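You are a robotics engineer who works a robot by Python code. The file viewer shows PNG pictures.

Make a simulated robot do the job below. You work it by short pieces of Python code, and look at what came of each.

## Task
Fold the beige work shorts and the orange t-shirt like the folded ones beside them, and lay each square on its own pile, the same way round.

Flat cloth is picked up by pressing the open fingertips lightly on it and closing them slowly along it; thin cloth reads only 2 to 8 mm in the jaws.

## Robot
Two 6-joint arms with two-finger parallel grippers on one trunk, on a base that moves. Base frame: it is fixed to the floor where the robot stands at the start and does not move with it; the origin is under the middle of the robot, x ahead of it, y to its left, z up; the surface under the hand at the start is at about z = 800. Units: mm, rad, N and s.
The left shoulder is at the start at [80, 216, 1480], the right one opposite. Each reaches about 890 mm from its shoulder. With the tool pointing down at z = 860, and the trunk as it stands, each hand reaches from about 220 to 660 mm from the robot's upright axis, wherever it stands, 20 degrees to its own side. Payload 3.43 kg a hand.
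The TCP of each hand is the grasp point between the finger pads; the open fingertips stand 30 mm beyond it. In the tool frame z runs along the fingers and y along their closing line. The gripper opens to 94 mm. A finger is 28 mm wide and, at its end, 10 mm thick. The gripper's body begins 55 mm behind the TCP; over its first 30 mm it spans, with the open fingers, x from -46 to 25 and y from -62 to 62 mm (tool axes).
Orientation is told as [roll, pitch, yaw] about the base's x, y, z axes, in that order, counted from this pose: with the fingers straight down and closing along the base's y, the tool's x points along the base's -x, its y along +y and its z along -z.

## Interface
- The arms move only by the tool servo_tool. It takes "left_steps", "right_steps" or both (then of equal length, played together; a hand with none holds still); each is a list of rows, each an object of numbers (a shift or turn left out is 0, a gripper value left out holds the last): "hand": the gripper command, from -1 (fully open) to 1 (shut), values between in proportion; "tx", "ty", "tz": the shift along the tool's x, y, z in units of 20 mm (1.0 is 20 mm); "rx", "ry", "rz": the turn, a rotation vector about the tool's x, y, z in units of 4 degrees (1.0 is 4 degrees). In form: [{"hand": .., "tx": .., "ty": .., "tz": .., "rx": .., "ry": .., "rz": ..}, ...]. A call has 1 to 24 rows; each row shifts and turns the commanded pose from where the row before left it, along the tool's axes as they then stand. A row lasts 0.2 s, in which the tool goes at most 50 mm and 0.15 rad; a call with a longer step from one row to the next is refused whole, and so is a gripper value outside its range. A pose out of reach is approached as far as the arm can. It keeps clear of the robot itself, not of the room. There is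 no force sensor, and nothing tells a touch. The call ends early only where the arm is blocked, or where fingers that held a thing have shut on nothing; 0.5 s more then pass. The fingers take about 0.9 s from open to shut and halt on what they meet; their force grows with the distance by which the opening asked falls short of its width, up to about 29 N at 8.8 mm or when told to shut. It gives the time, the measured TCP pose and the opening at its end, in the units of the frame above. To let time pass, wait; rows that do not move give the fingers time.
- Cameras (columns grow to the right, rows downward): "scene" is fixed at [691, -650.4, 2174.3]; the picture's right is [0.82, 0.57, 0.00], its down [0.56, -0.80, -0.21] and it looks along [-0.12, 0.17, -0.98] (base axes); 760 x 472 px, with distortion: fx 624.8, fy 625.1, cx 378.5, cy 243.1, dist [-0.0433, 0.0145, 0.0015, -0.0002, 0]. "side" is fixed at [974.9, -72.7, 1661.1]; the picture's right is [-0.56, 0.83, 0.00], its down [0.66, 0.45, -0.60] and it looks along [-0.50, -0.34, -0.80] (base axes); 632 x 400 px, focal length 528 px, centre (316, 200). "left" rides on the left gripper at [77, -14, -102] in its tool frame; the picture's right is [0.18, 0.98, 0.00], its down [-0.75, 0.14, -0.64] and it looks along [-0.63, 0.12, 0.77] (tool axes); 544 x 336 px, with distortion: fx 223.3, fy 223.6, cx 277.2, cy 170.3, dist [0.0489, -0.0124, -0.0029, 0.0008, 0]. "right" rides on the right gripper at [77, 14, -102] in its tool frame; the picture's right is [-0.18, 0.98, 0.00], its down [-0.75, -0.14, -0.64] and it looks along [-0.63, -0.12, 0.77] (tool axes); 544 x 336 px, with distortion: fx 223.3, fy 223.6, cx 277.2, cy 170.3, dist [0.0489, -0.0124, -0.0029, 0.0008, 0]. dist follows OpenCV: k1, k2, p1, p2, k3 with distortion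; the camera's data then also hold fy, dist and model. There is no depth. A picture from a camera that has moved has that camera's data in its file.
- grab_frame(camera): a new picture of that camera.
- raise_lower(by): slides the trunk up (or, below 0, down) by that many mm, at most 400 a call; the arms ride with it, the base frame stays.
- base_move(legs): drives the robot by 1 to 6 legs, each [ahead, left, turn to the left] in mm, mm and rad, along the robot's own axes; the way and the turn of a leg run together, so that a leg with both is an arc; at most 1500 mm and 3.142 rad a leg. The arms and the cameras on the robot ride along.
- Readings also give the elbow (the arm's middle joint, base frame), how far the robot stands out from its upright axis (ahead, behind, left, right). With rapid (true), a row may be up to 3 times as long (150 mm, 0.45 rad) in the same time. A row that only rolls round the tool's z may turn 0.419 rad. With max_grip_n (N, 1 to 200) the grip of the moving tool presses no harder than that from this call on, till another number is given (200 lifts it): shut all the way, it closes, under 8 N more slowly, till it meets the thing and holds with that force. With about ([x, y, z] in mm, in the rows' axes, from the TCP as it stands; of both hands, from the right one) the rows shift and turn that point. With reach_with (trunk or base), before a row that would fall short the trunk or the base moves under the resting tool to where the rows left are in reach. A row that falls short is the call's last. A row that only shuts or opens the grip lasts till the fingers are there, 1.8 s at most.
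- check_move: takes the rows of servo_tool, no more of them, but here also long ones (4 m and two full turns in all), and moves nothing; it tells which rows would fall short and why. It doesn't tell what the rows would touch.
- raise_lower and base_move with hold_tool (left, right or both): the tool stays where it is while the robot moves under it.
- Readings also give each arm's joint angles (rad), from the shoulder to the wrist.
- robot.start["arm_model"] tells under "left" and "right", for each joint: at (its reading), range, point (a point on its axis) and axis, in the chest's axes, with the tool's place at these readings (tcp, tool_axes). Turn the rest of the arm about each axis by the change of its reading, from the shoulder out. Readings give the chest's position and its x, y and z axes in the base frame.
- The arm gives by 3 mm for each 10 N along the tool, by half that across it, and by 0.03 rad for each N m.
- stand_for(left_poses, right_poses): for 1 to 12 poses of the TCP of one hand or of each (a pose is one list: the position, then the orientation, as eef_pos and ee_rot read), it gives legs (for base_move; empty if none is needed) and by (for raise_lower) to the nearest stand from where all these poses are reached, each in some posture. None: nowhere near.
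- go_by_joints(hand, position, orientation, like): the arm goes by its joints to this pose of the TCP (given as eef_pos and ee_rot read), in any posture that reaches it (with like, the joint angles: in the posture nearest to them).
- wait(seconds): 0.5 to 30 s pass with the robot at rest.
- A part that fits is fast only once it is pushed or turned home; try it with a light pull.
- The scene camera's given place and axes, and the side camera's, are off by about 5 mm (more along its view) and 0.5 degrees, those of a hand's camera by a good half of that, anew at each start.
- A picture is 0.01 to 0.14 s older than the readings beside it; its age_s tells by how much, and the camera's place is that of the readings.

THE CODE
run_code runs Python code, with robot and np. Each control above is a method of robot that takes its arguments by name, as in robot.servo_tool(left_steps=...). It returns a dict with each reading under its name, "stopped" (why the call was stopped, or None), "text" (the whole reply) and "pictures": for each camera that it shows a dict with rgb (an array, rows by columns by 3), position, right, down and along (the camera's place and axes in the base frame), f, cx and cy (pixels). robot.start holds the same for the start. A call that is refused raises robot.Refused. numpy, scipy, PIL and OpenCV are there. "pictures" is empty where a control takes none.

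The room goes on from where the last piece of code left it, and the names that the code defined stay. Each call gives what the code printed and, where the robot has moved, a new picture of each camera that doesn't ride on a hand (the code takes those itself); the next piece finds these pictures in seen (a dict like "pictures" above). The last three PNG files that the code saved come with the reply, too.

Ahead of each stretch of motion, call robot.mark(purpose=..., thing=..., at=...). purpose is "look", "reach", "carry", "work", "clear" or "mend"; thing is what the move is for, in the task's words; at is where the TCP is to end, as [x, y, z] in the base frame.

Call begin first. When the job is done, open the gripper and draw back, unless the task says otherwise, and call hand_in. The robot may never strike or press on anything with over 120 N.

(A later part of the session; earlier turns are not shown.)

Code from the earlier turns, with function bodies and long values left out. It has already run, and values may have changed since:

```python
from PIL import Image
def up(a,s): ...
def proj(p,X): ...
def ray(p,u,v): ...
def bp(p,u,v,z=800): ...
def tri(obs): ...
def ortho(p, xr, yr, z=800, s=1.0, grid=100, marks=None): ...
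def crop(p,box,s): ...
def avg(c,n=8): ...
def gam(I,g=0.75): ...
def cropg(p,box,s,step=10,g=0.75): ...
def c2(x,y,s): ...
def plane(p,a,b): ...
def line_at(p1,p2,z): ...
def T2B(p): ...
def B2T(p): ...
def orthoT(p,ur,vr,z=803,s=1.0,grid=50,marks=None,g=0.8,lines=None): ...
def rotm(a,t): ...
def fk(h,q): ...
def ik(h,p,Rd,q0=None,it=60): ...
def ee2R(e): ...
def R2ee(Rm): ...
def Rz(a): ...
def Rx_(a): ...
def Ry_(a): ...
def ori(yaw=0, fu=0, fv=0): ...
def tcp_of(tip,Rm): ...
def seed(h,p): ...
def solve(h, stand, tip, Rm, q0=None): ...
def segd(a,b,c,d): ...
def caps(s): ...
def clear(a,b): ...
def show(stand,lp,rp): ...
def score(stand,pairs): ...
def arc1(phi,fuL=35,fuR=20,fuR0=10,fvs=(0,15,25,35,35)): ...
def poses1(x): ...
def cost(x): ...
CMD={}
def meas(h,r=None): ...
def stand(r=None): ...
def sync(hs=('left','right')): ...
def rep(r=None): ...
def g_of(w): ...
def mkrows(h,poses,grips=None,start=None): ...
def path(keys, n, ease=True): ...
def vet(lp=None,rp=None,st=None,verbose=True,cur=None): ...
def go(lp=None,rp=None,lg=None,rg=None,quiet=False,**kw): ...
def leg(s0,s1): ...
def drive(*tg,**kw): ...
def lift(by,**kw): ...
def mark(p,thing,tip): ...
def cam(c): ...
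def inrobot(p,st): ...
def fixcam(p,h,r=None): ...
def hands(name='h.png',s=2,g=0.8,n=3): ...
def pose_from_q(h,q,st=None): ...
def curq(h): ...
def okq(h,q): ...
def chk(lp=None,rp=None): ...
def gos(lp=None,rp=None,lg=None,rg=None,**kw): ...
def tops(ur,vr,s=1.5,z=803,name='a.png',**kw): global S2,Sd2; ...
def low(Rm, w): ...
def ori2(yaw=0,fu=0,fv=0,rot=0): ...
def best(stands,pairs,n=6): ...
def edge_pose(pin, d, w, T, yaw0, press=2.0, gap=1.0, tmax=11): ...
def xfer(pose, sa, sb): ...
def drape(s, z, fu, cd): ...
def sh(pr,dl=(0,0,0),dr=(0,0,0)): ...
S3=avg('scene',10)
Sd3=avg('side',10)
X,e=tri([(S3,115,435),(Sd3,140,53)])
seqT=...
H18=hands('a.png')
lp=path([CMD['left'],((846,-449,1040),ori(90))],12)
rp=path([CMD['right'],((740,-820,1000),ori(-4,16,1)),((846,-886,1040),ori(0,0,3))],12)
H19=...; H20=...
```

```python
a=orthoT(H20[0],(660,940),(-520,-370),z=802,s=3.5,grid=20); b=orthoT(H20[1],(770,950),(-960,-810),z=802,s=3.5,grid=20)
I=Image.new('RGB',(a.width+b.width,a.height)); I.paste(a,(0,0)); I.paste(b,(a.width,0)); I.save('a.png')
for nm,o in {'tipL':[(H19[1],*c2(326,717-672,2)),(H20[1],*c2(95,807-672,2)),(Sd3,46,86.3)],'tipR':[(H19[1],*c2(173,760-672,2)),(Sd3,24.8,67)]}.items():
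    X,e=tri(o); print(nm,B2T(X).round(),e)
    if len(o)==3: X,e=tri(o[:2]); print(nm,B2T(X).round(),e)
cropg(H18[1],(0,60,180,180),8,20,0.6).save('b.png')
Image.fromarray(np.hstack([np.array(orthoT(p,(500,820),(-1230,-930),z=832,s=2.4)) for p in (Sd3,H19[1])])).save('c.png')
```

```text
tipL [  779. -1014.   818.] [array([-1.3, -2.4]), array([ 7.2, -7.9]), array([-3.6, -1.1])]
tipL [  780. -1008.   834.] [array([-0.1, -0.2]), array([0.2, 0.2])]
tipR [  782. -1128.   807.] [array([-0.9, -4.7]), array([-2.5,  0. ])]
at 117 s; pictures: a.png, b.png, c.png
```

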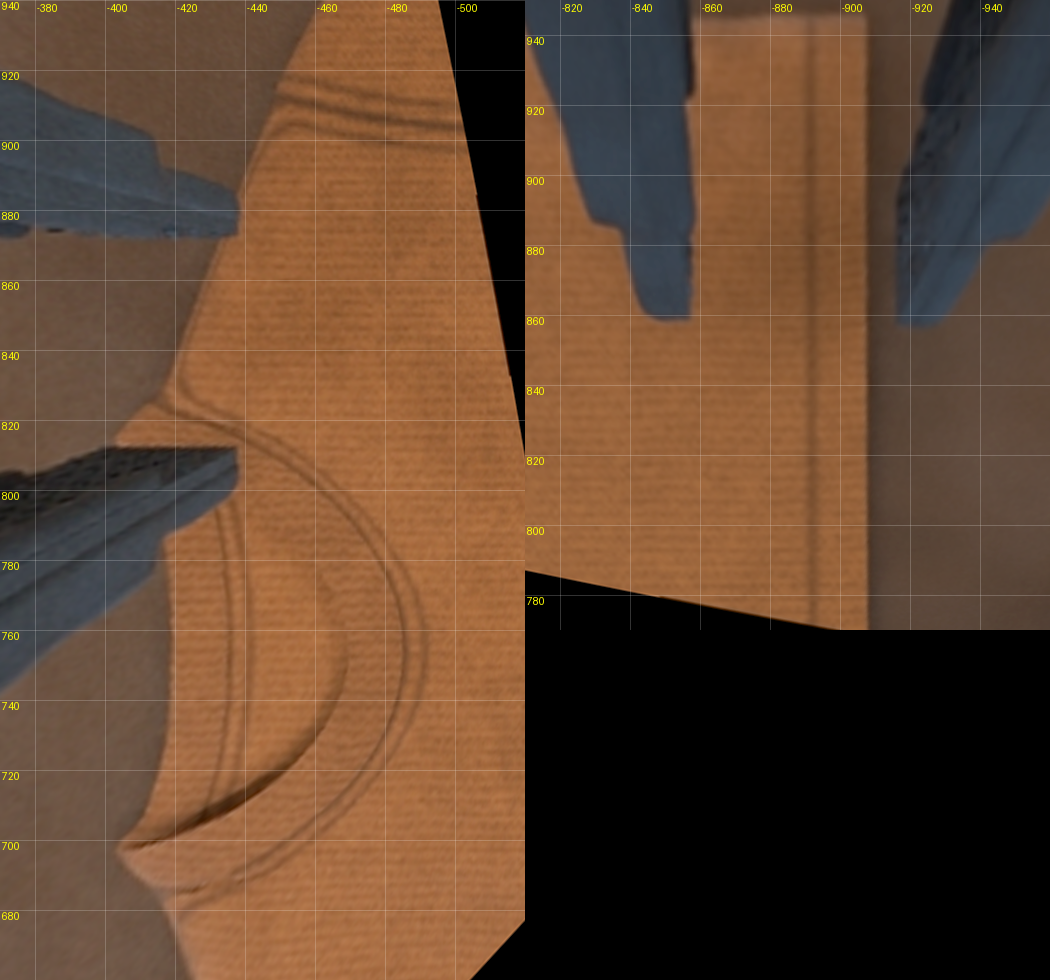

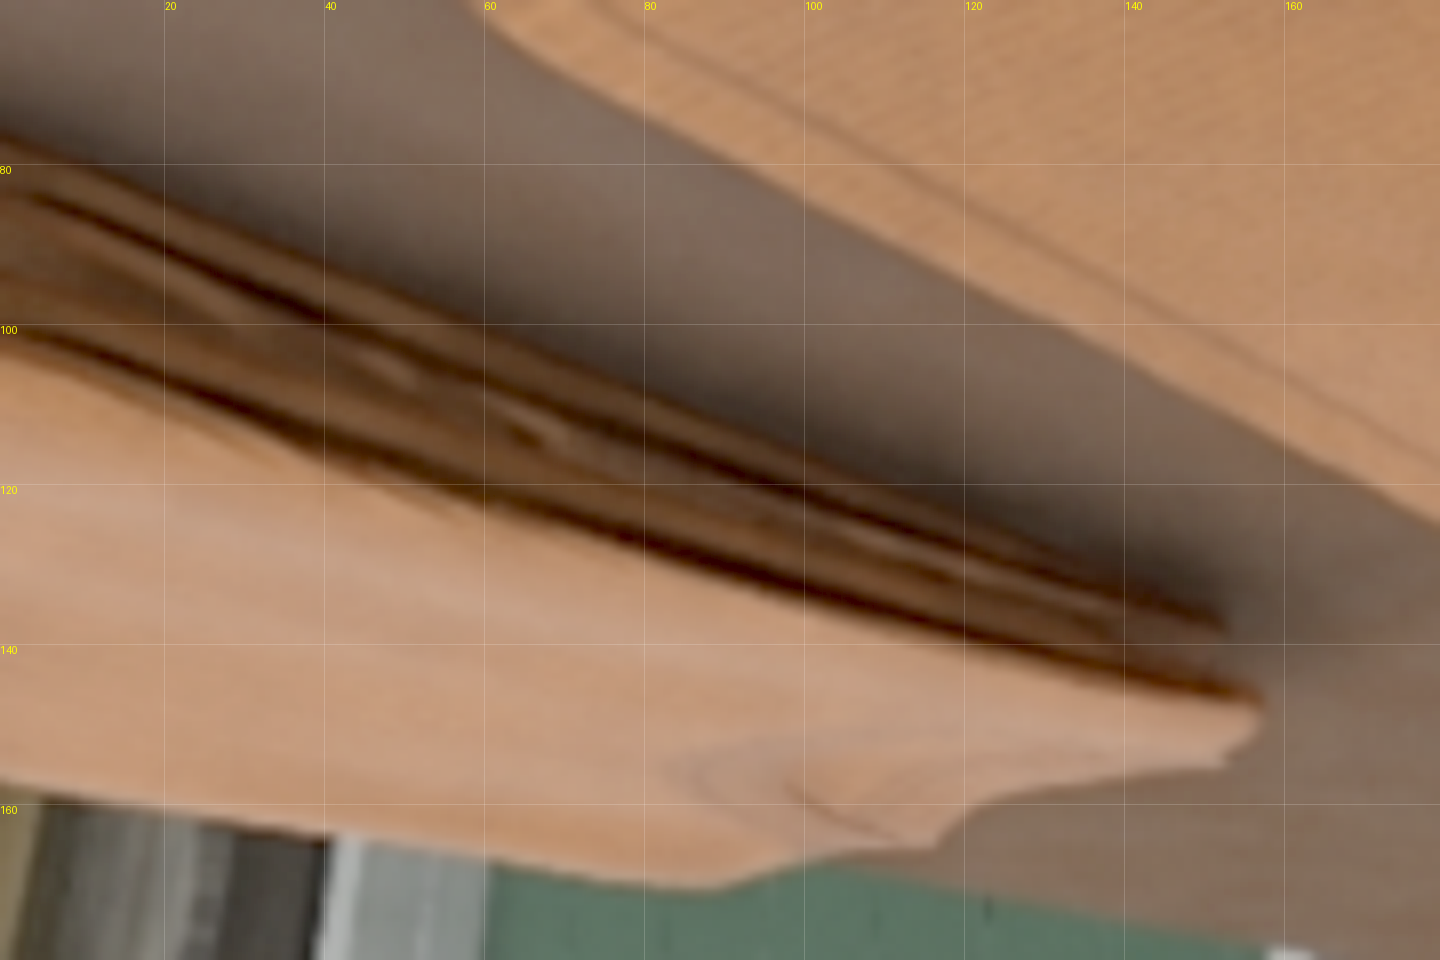

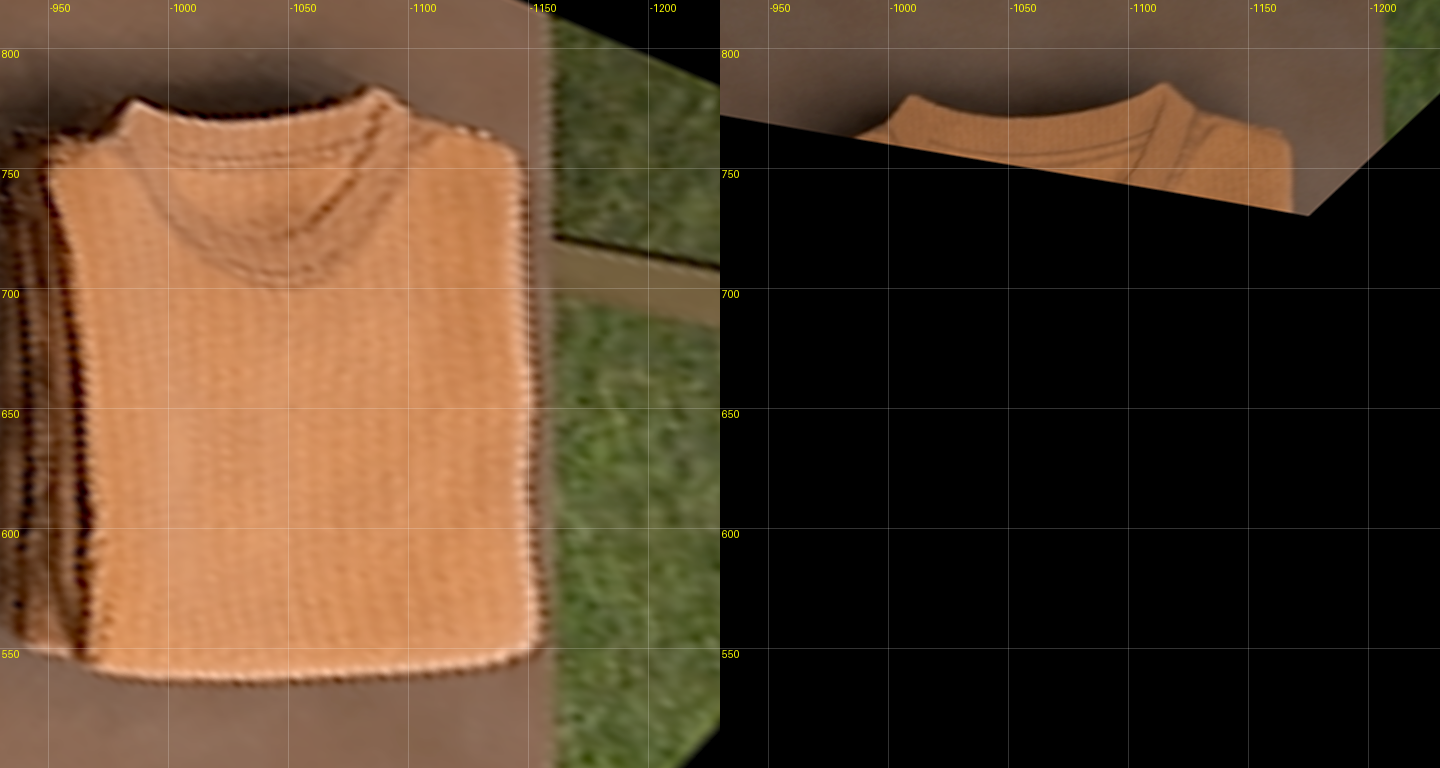

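```python
dR=np.array([0,-1.,0]); pinR=(857,-870)
e0=edge_pose(pinR,dR,42,2.8,0,press=1.5,gap=0.4)
gL=np.array([853,-452,800.6])
lp=path([CMD['left'],(gL+[0,0,16],ori(90)),(gL+[0,0,3],ori(90))],5)+[(gL,ori(90))]
rp=path([CMD['right'],(e0[0]+[0,0,16],e0[1]),(e0[0]+[0,0,3],e0[1])],5)+[e0]
gos(lp,rp)
H21=hands()
```

```text
vet e0.2 marL 0.40 marR 0.34 elbL 0.51 elbR 0.38 clr 267 elz 1096 maxv -436 steps [13.83  0.  ] [15.3  0. ]
t 118.6 stop None stand [ 153.1 -639.5    0.  1308.8]
  left tip [ 853.1 -452.4  802. ] err [ 0.1 -0.4  1.4] rot err 0.004 w 42.9 q [-0.045, 0.93, 0.0, 0.487, 0.003, -1.419, 1.613]
  right tip [ 856.3 -891.3  802.1] err [-0.7 -0.4  2.6] rot err 0.004 w 41.7 q [0.077, 0.972, 0.0, 0.4, 0.051, -1.375, -0.086]
at 119 s; pictures: scene, side, h.png
```

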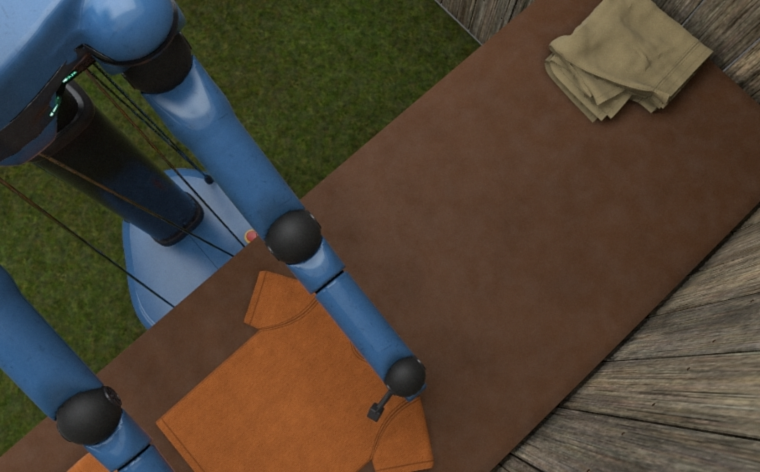

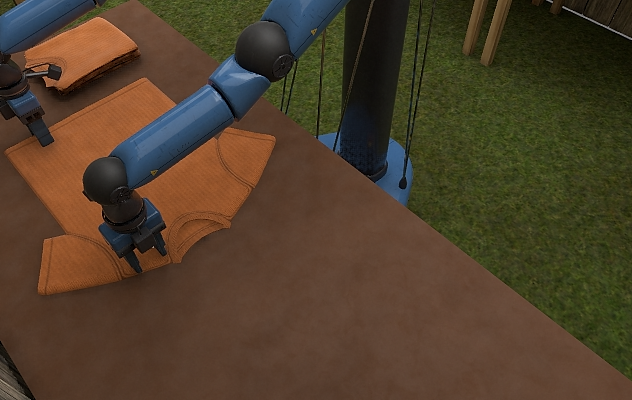

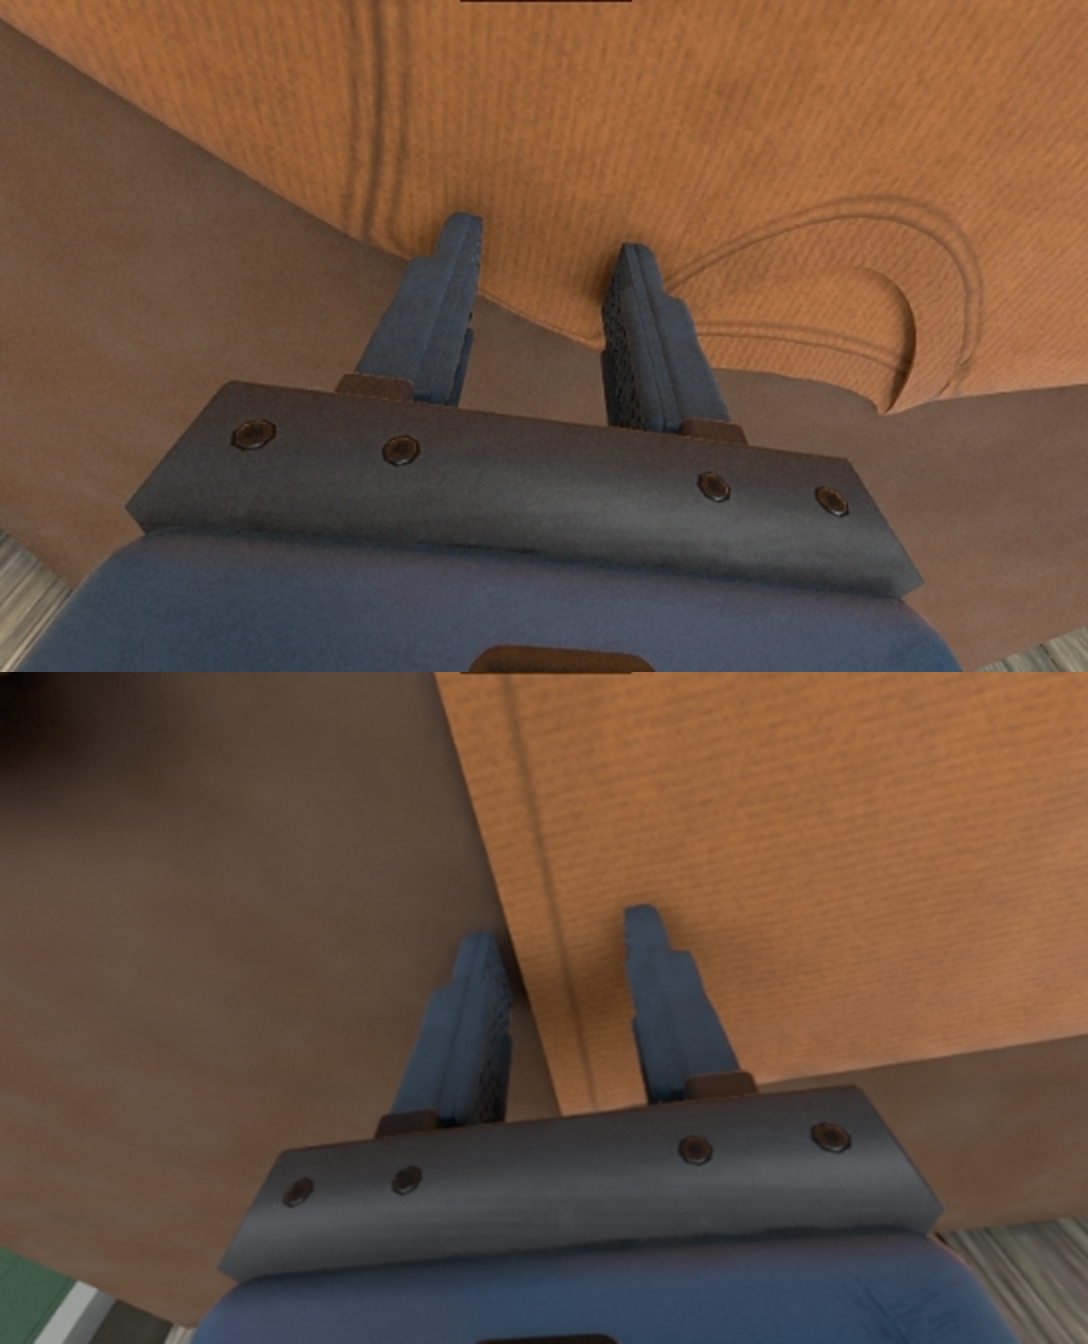

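```python
ws=[42,36,30,24,18,12,6,6]
rp=[edge_pose(pinR,dR,w,3.2,0,press=0.9,gap=0,tmax=8) for w in ws]
gs=[g_of(w) for w in ws[:-2]]+[1.0,1.0]
go([(gL,ori(90))]*len(ws),rp,gs,gs)
H22=hands()
```

```text
t 120.8 stop None stand [ 154.  -639.9    0.  1308.5]
  left tip [ 853.1 -452.3  802. ] err [ 0.1 -0.3  1.4] rot err 0.006 w 4.2 q [-0.044, 0.927, 0.0, 0.494, 0.007, -1.426, 1.611]
  right tip [ 857.1 -873.8  802.6] err [ 0.1 -0.8  1.4] rot err 0.005 w 3.6 q [0.084, 0.99, 0.0, 0.36, 0.145, -1.365, -0.11]
at 121 s; pictures: scene, side, h.png
```

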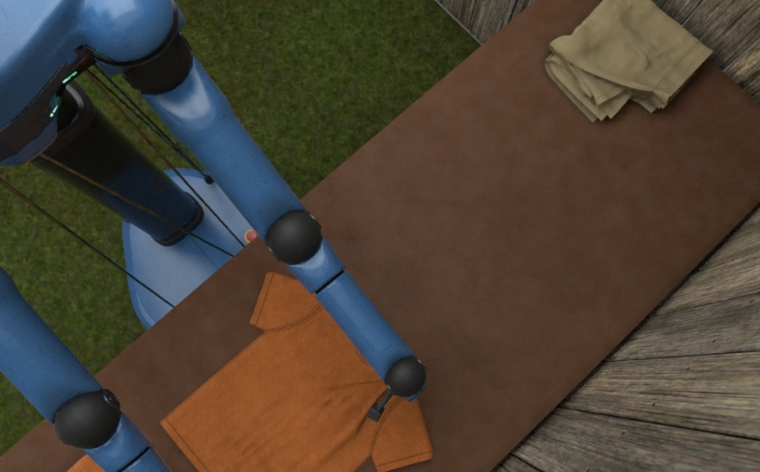

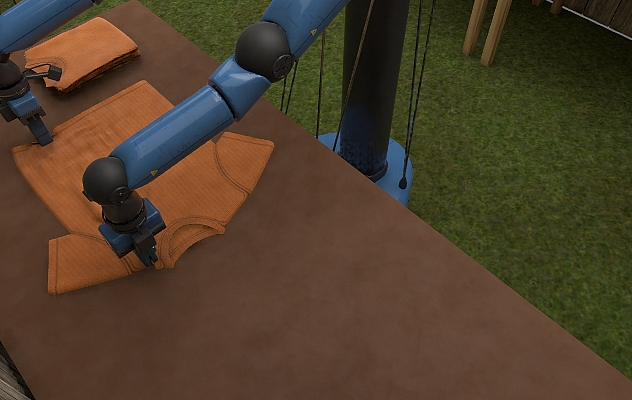

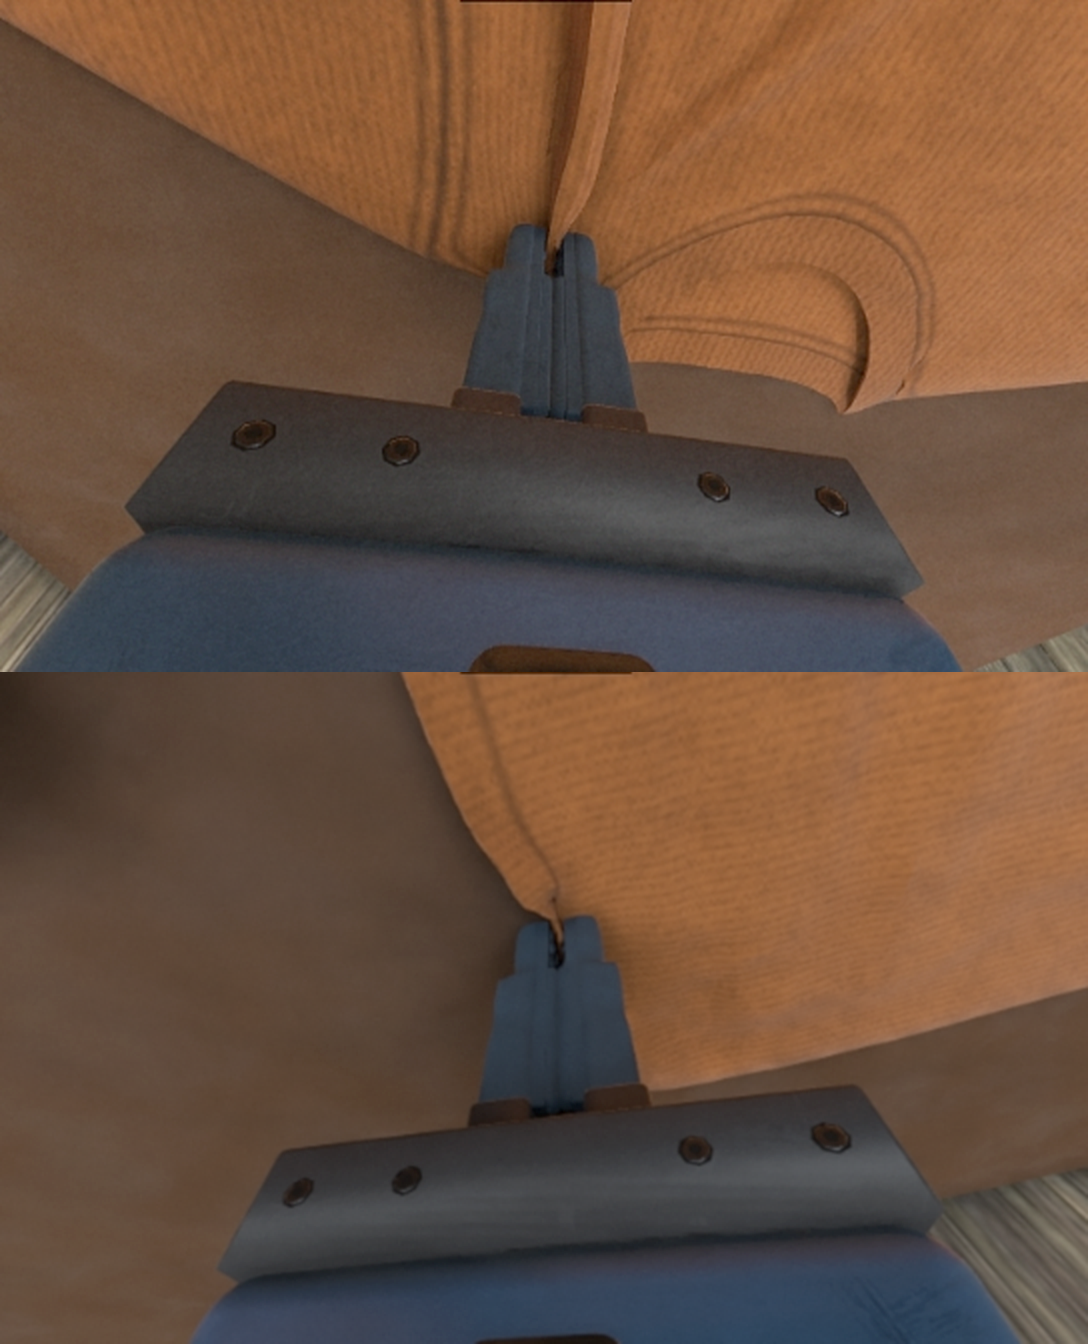

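```python
gam(crop(H22[1],(220,80,340,170),9),0.7).save('b.png')
mark('work','orange t-shirt',(500,-452,822))
lp=path([CMD['left'],((858,-452,900),ori(90,8))],7)
rp=path([CMD['right'],((861,-872,915),ori(0,8,12))],7)
if gos(lp,rp):
    H23=hands()
```

```text
vet e0.2 marL 0.27 marR 0.25 elbL 0.61 elbR 0.52 clr 260 elz 1073 maxv -437 steps [17.97  0.03] [20.52  0.03]
t 122.7 stop None stand [ 155.3 -639.7    0.  1308.5]
  left tip [ 858.5 -452.4  898.8] err [ 0.5 -0.4 -1.2] rot err 0.006 w 3.9 q [-0.045, 0.764, 0.0, 1.11, -0.002, -1.735, 1.62]
  right tip [ 860.  -871.8  913.8] err [-1.   0.2 -1.2] rot err 0.006 w 3.3 q [0.108, 0.789, 0.0, 1.094, 0.223, -1.765, -0.035]
at 123 s; pictures: scene, side, b.png, h.png
```

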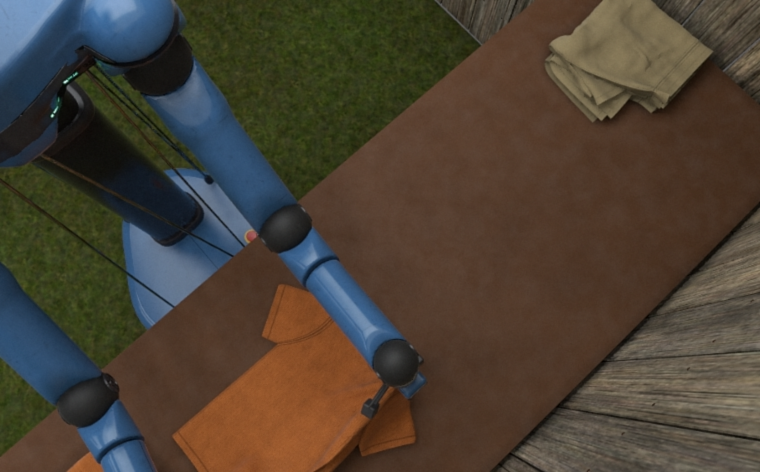

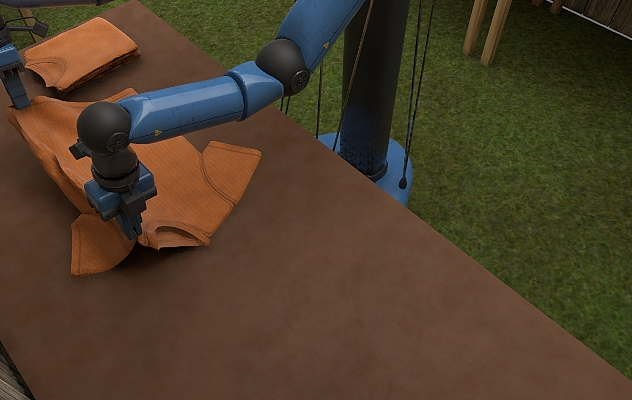

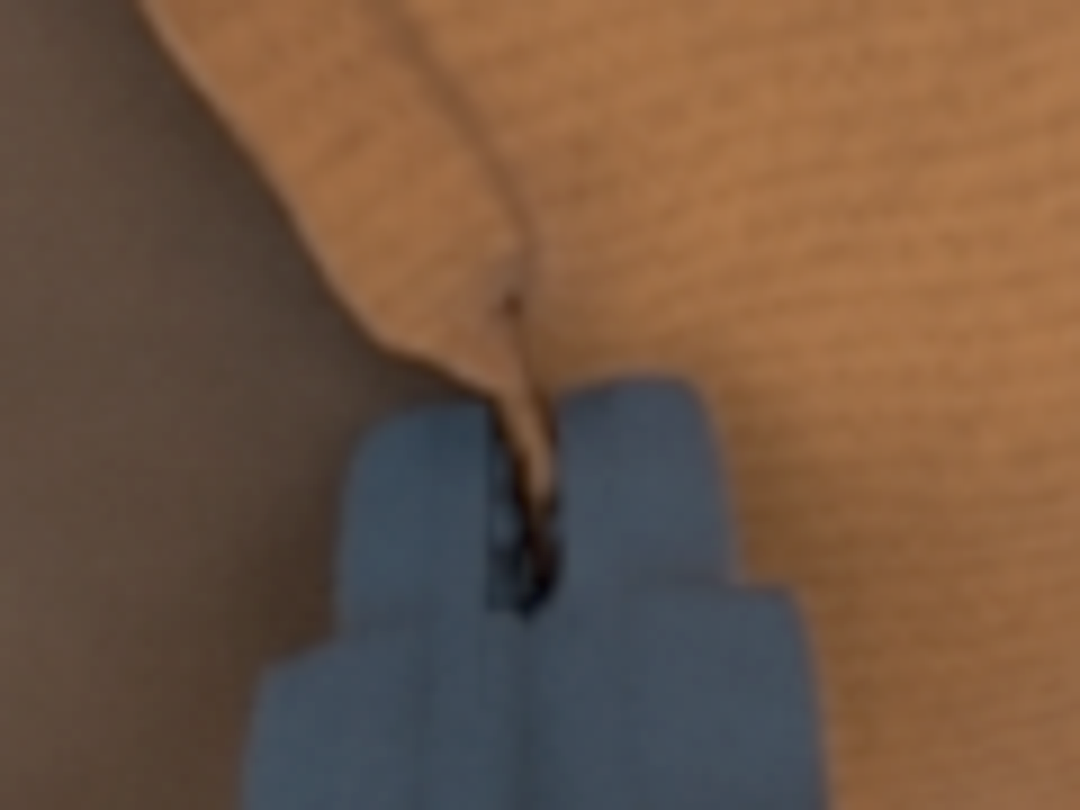

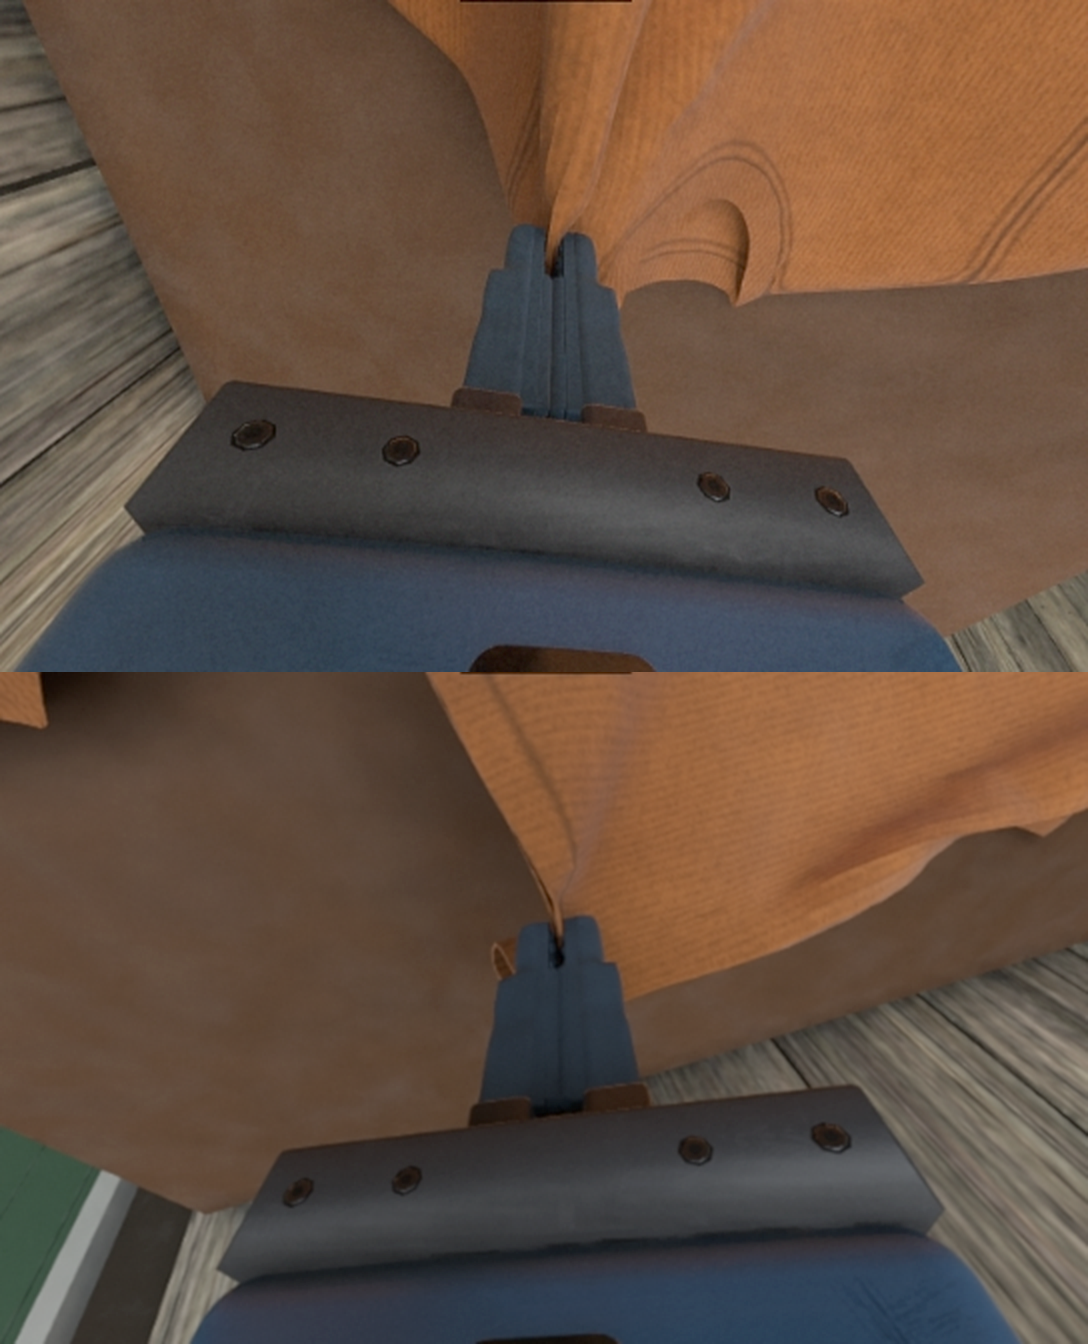

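```python
r=lift(190)
lp=path([CMD['left'],((895,-452,1185),ori(90,32))],8)
rp=path([CMD['right'],((895,-873,1200),ori(0,32,14))],8)
if gos(lp,rp):
    H24=hands()
    Sd2=avg('side',2); gam(crop(Sd2,(0,0,300,330),3.4),0.7).save('a.png')
```

```text
t 126.4 stop None stand [ 155.5 -639.8    0.  1498.5]
  left tip [ 857.9 -451.9 1088. ] err [0. 0. 0.] rot err 0.000 w 3.9 q [-0.045, 0.761, 0.0, 1.114, -0.002, -1.735, 1.62]
  right tip [ 860.4 -872.3 1102.8] err [0. 0. 0.] rot err 0.000 w 3.3 q [0.11, 0.789, 0.0, 1.093, 0.223, -1.761, -0.037]
vet e0.1 marL 0.28 marR 0.25 elbL 1.15 elbR 1.13 clr 266 elz 1236 maxv -437 steps [15.16  0.07] [15.07  0.07]
t 129.2 stop None stand [ 155.4 -639.8    0.  1498.5]
  left tip [ 895.5 -451.5 1186.4] err [0.5 0.5 1.4] rot err 0.007 w 3.9 q [-0.052, 0.672, 0.0, 1.499, -0.031, -1.618, 1.614]
  right tip [ 894.9 -872.1 1201.5] err [-0.1  0.9  1.5] rot err 0.006 w 3.3 q [0.12, 0.682, 0.0, 1.504, 0.272, -1.634, 0.042]
at 129 s; pictures: scene, side, h.png, a.png
```

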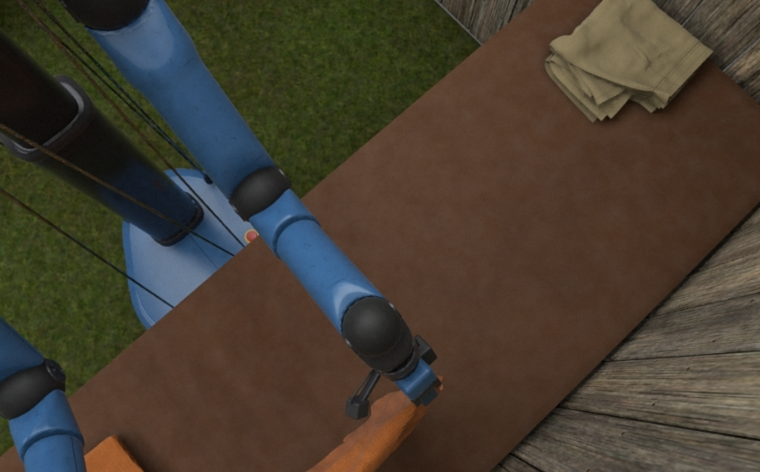

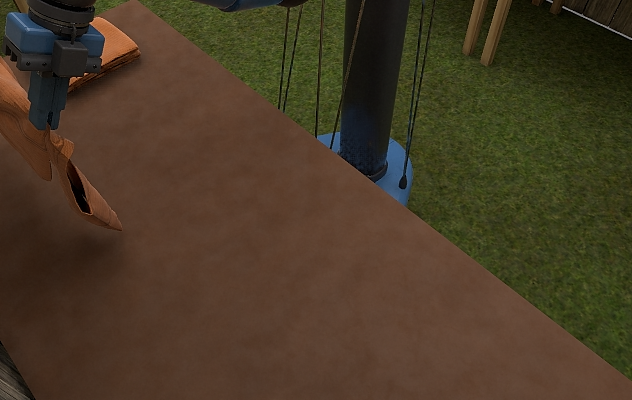

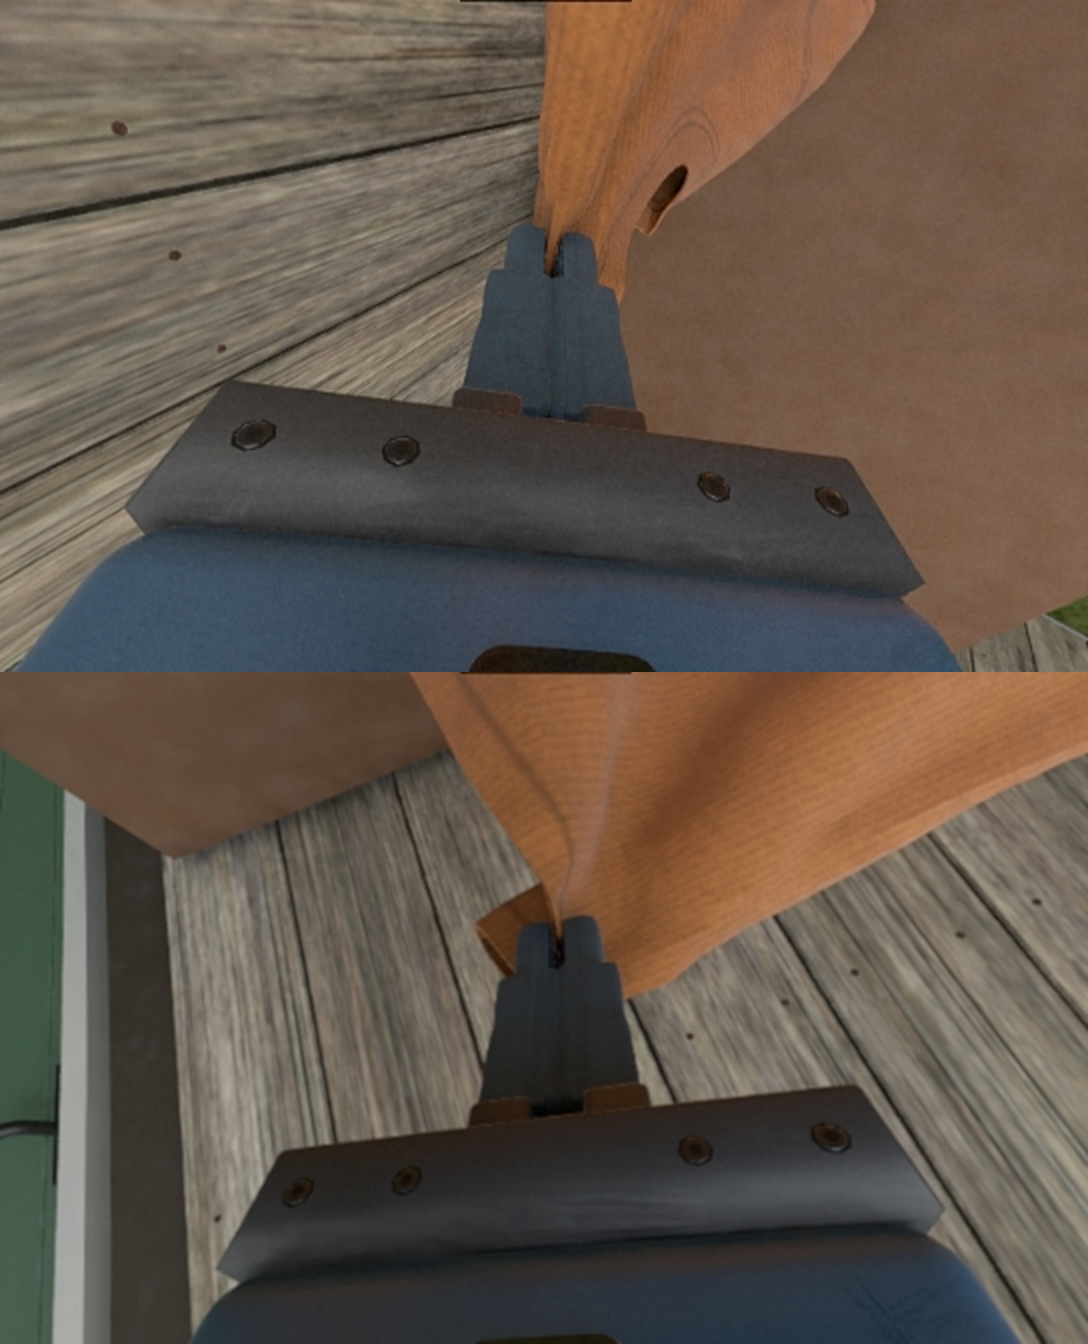

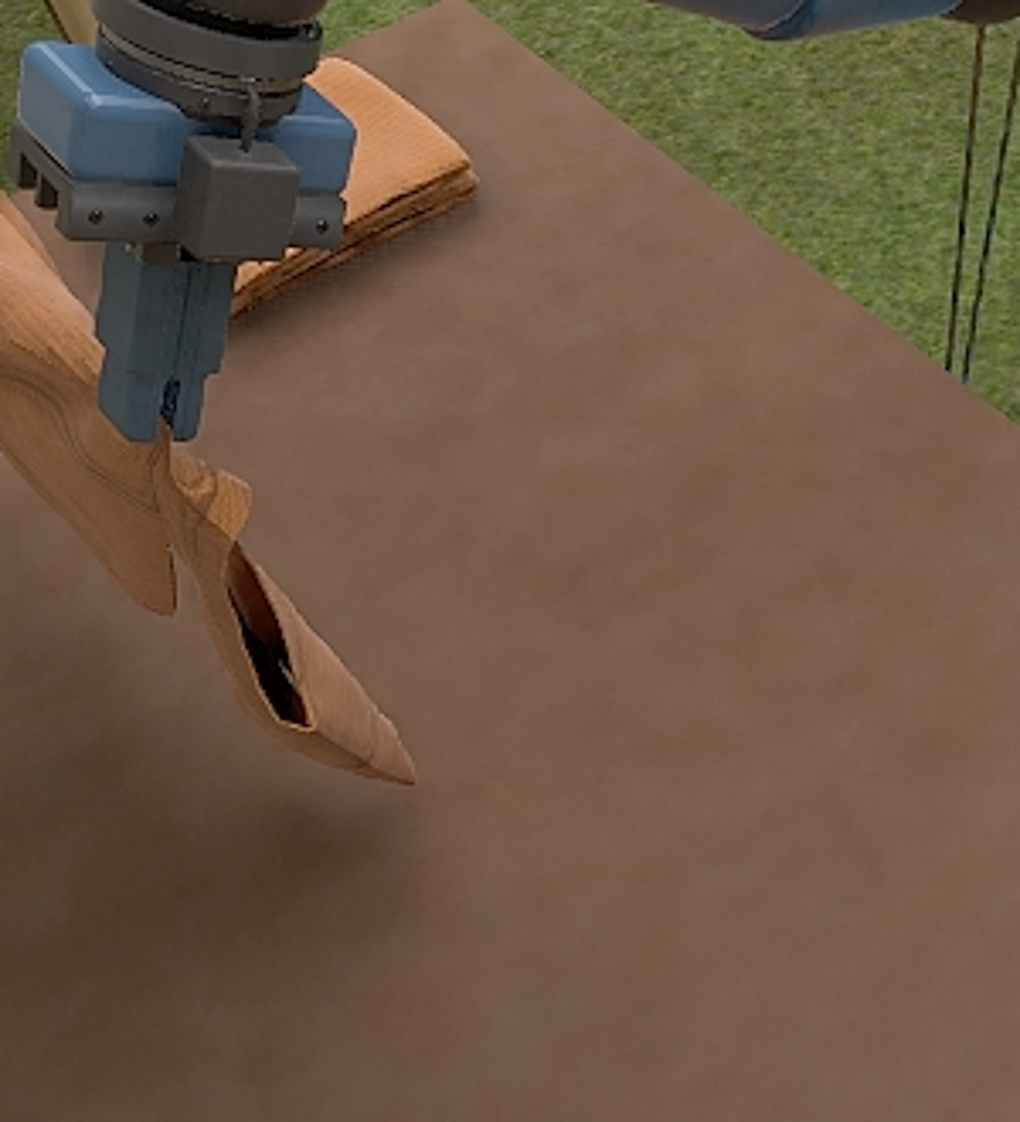

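```python
S2=avg('scene',4); Sd2=avg('side',3)
cropg(S2,(280,350,470,472),7,10,0.7).save('a.png')
p=fixcam(avg('left',3),'left')
for z in (810,830,850,870): print(z,B2T(bp(Sd2,122,230,z)).round(),proj(S2,bp(Sd2,122,230,z)).round(),proj(p,bp(Sd2,122,230,z)).round())
```

```text
810 [ 855. -527.  810.] [376. 404.] [433.  12.]
830 [ 858. -511.  830.] [382. 401.] [424.  24.]
850 [ 860. -496.  850.] [389. 397.] [415.  36.]
870 [ 863. -480.  870.] [396. 393.] [406.  49.]
at 129 s; pictures: a.png
```

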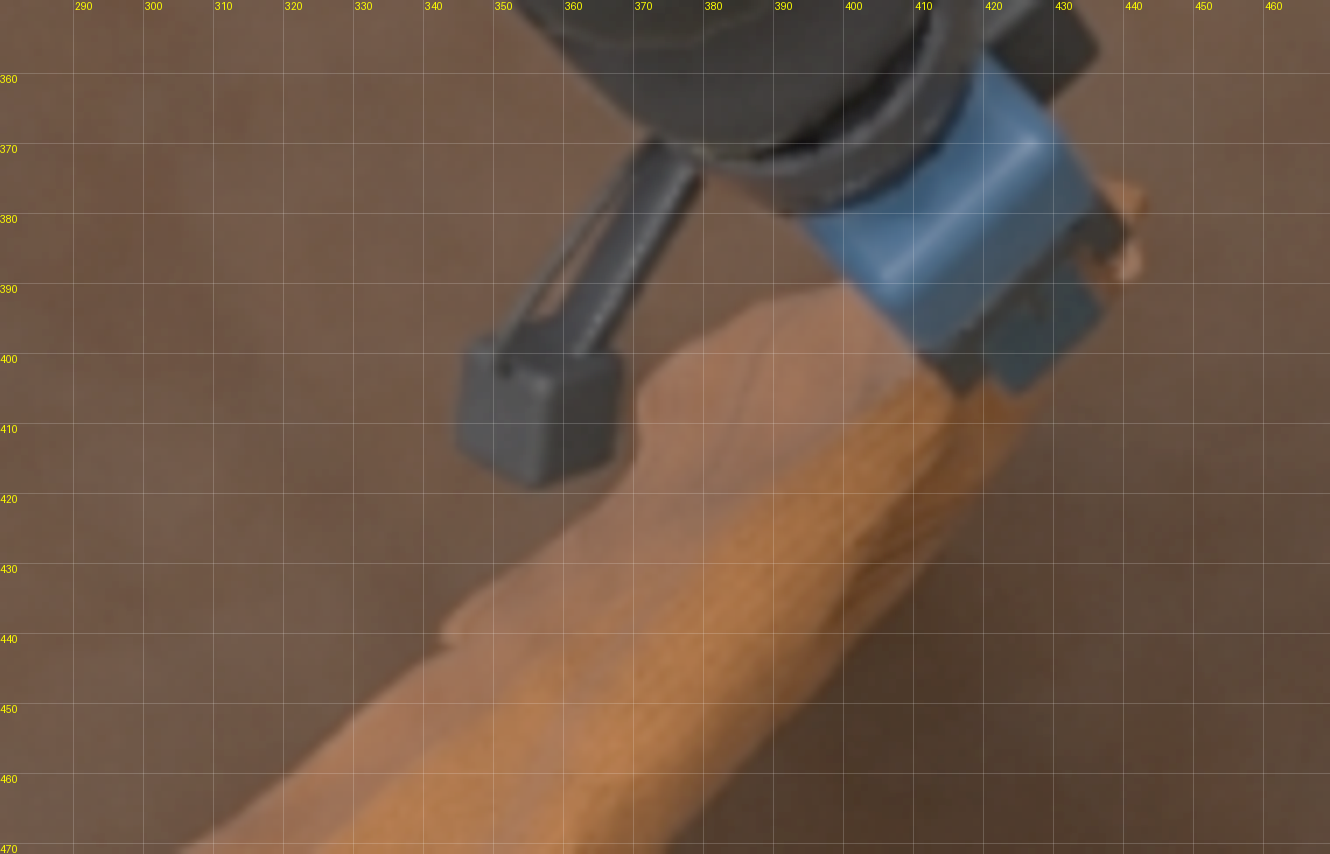

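```python
def dT(u,z,fu,cd):
    c=np.array([np.sin(np.radians(cd)),0,-np.cos(np.radians(cd))])
    return (np.array([u,-452,z]),ori(90,fu)),(np.array([u,-873,z])-14*c,ori(0,fu,14))
K=[dT(965,1188,38,0),dT(995,1170,40,0),dT(912,1152,38,8),dT(830,1080,36,15)]
lp=path([CMD['left']]+[k[0] for k in K],16); rp=path([CMD['right']]+[k[1] for k in K],16)
if gos(lp,rp):
    Sd2=avg('side',2); gam(crop(Sd2,(0,0,300,330),3.4),0.7).save('a.png')
```

```text
vet e0.1 marL 0.43 marR 0.41 elbL 1.04 elbR 1.04 clr 266 elz 1169 maxv -433 steps [3.184e+01 3.000e-02] [3.257e+01 3.000e-02]
t 133.1 stop None stand [ 155.4 -639.8    0.  1498.5]
  left tip [ 830.5 -450.9 1081.1] err [0.5 1.1 1.1] rot err 0.005 w 3.9 q [-0.058, 0.34, 0.0, 1.674, -0.035, -1.391, 1.623]
  right tip [ 825.8 -871.7 1094.9] err [-0.6  1.3  1.4] rot err 0.003 w 3.3 q [0.138, 0.34, 0.0, 1.698, 0.281, -1.424, -0.009]
at 133 s; pictures: scene, side, a.png
```

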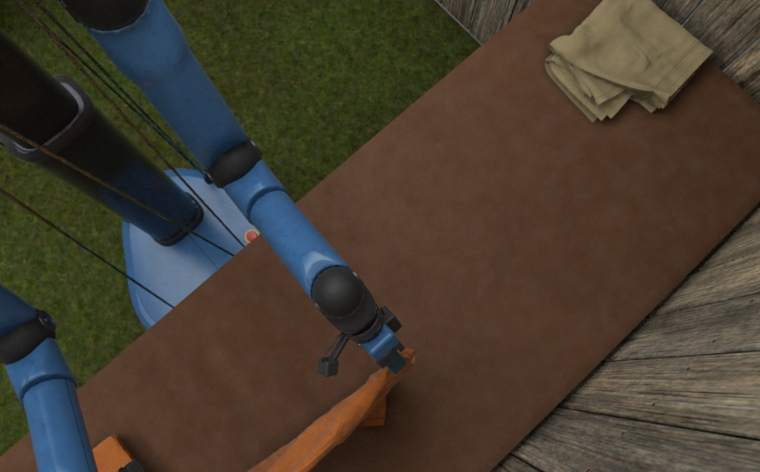

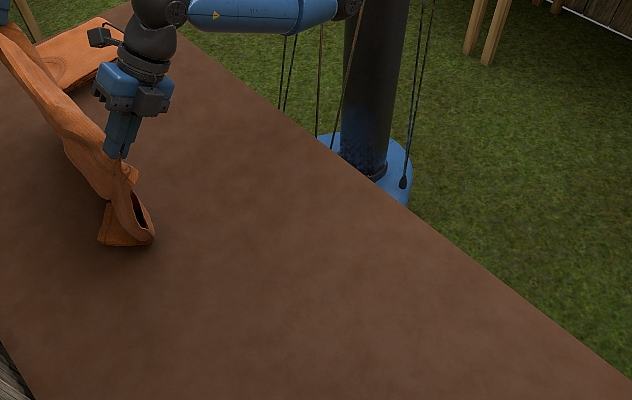

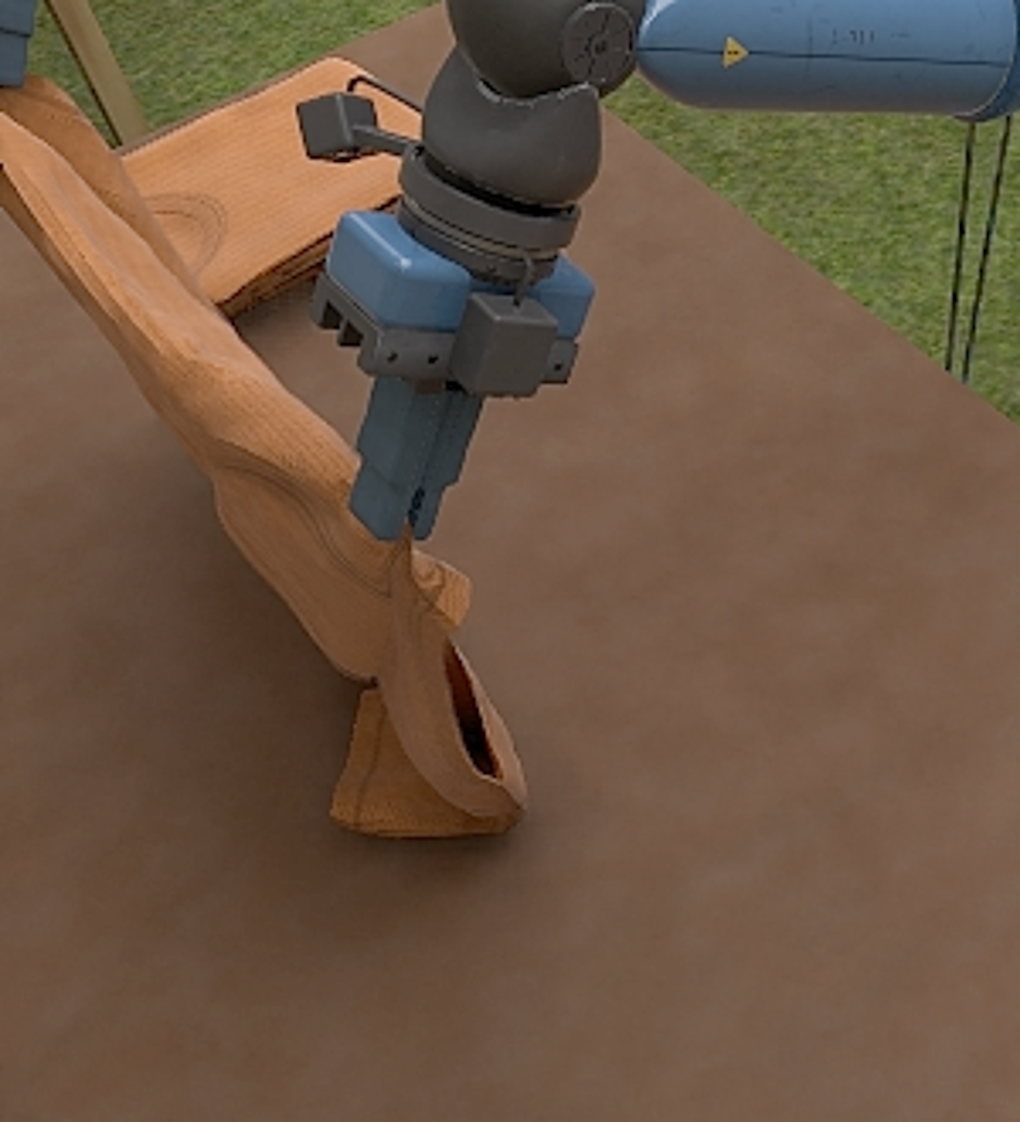

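```python
K=[dT(755,1035,37,25),dT(680,962,39,35),dT(605,895,42,50),dT(540,848,45,65)]
lp=path([CMD['left']]+[k[0] for k in K],15); rp=path([CMD['right']]+[k[1] for k in K],15)
if gos(lp,rp):
    H25=hands(); tops((400,1000),(-960,-350),s=1.5,z=806)
```

```text
vet e0.2 marL 0.63 marR 0.59 elbL 1.70 elbR 1.71 clr 264 elz 1134 maxv -396 steps [3.673e+01 2.000e-02] [3.753e+01 2.000e-02]
right hand would fall short: row 13, 14, 15 (row 13: the arm would meet the robot's body; short by 10.0 mm and 0.0 rad; no clear posture reaches the last pose from here; it does with the base -71.0 mm ahead and 71.0 to the left; it does with the tool turned by [-0.175, 0.087, -0.175] rad about the base axes; with reach_with the robot looks for a place from which the rows are in reach)
NOT MOVED
at 134 s; pictures: scene, side
```

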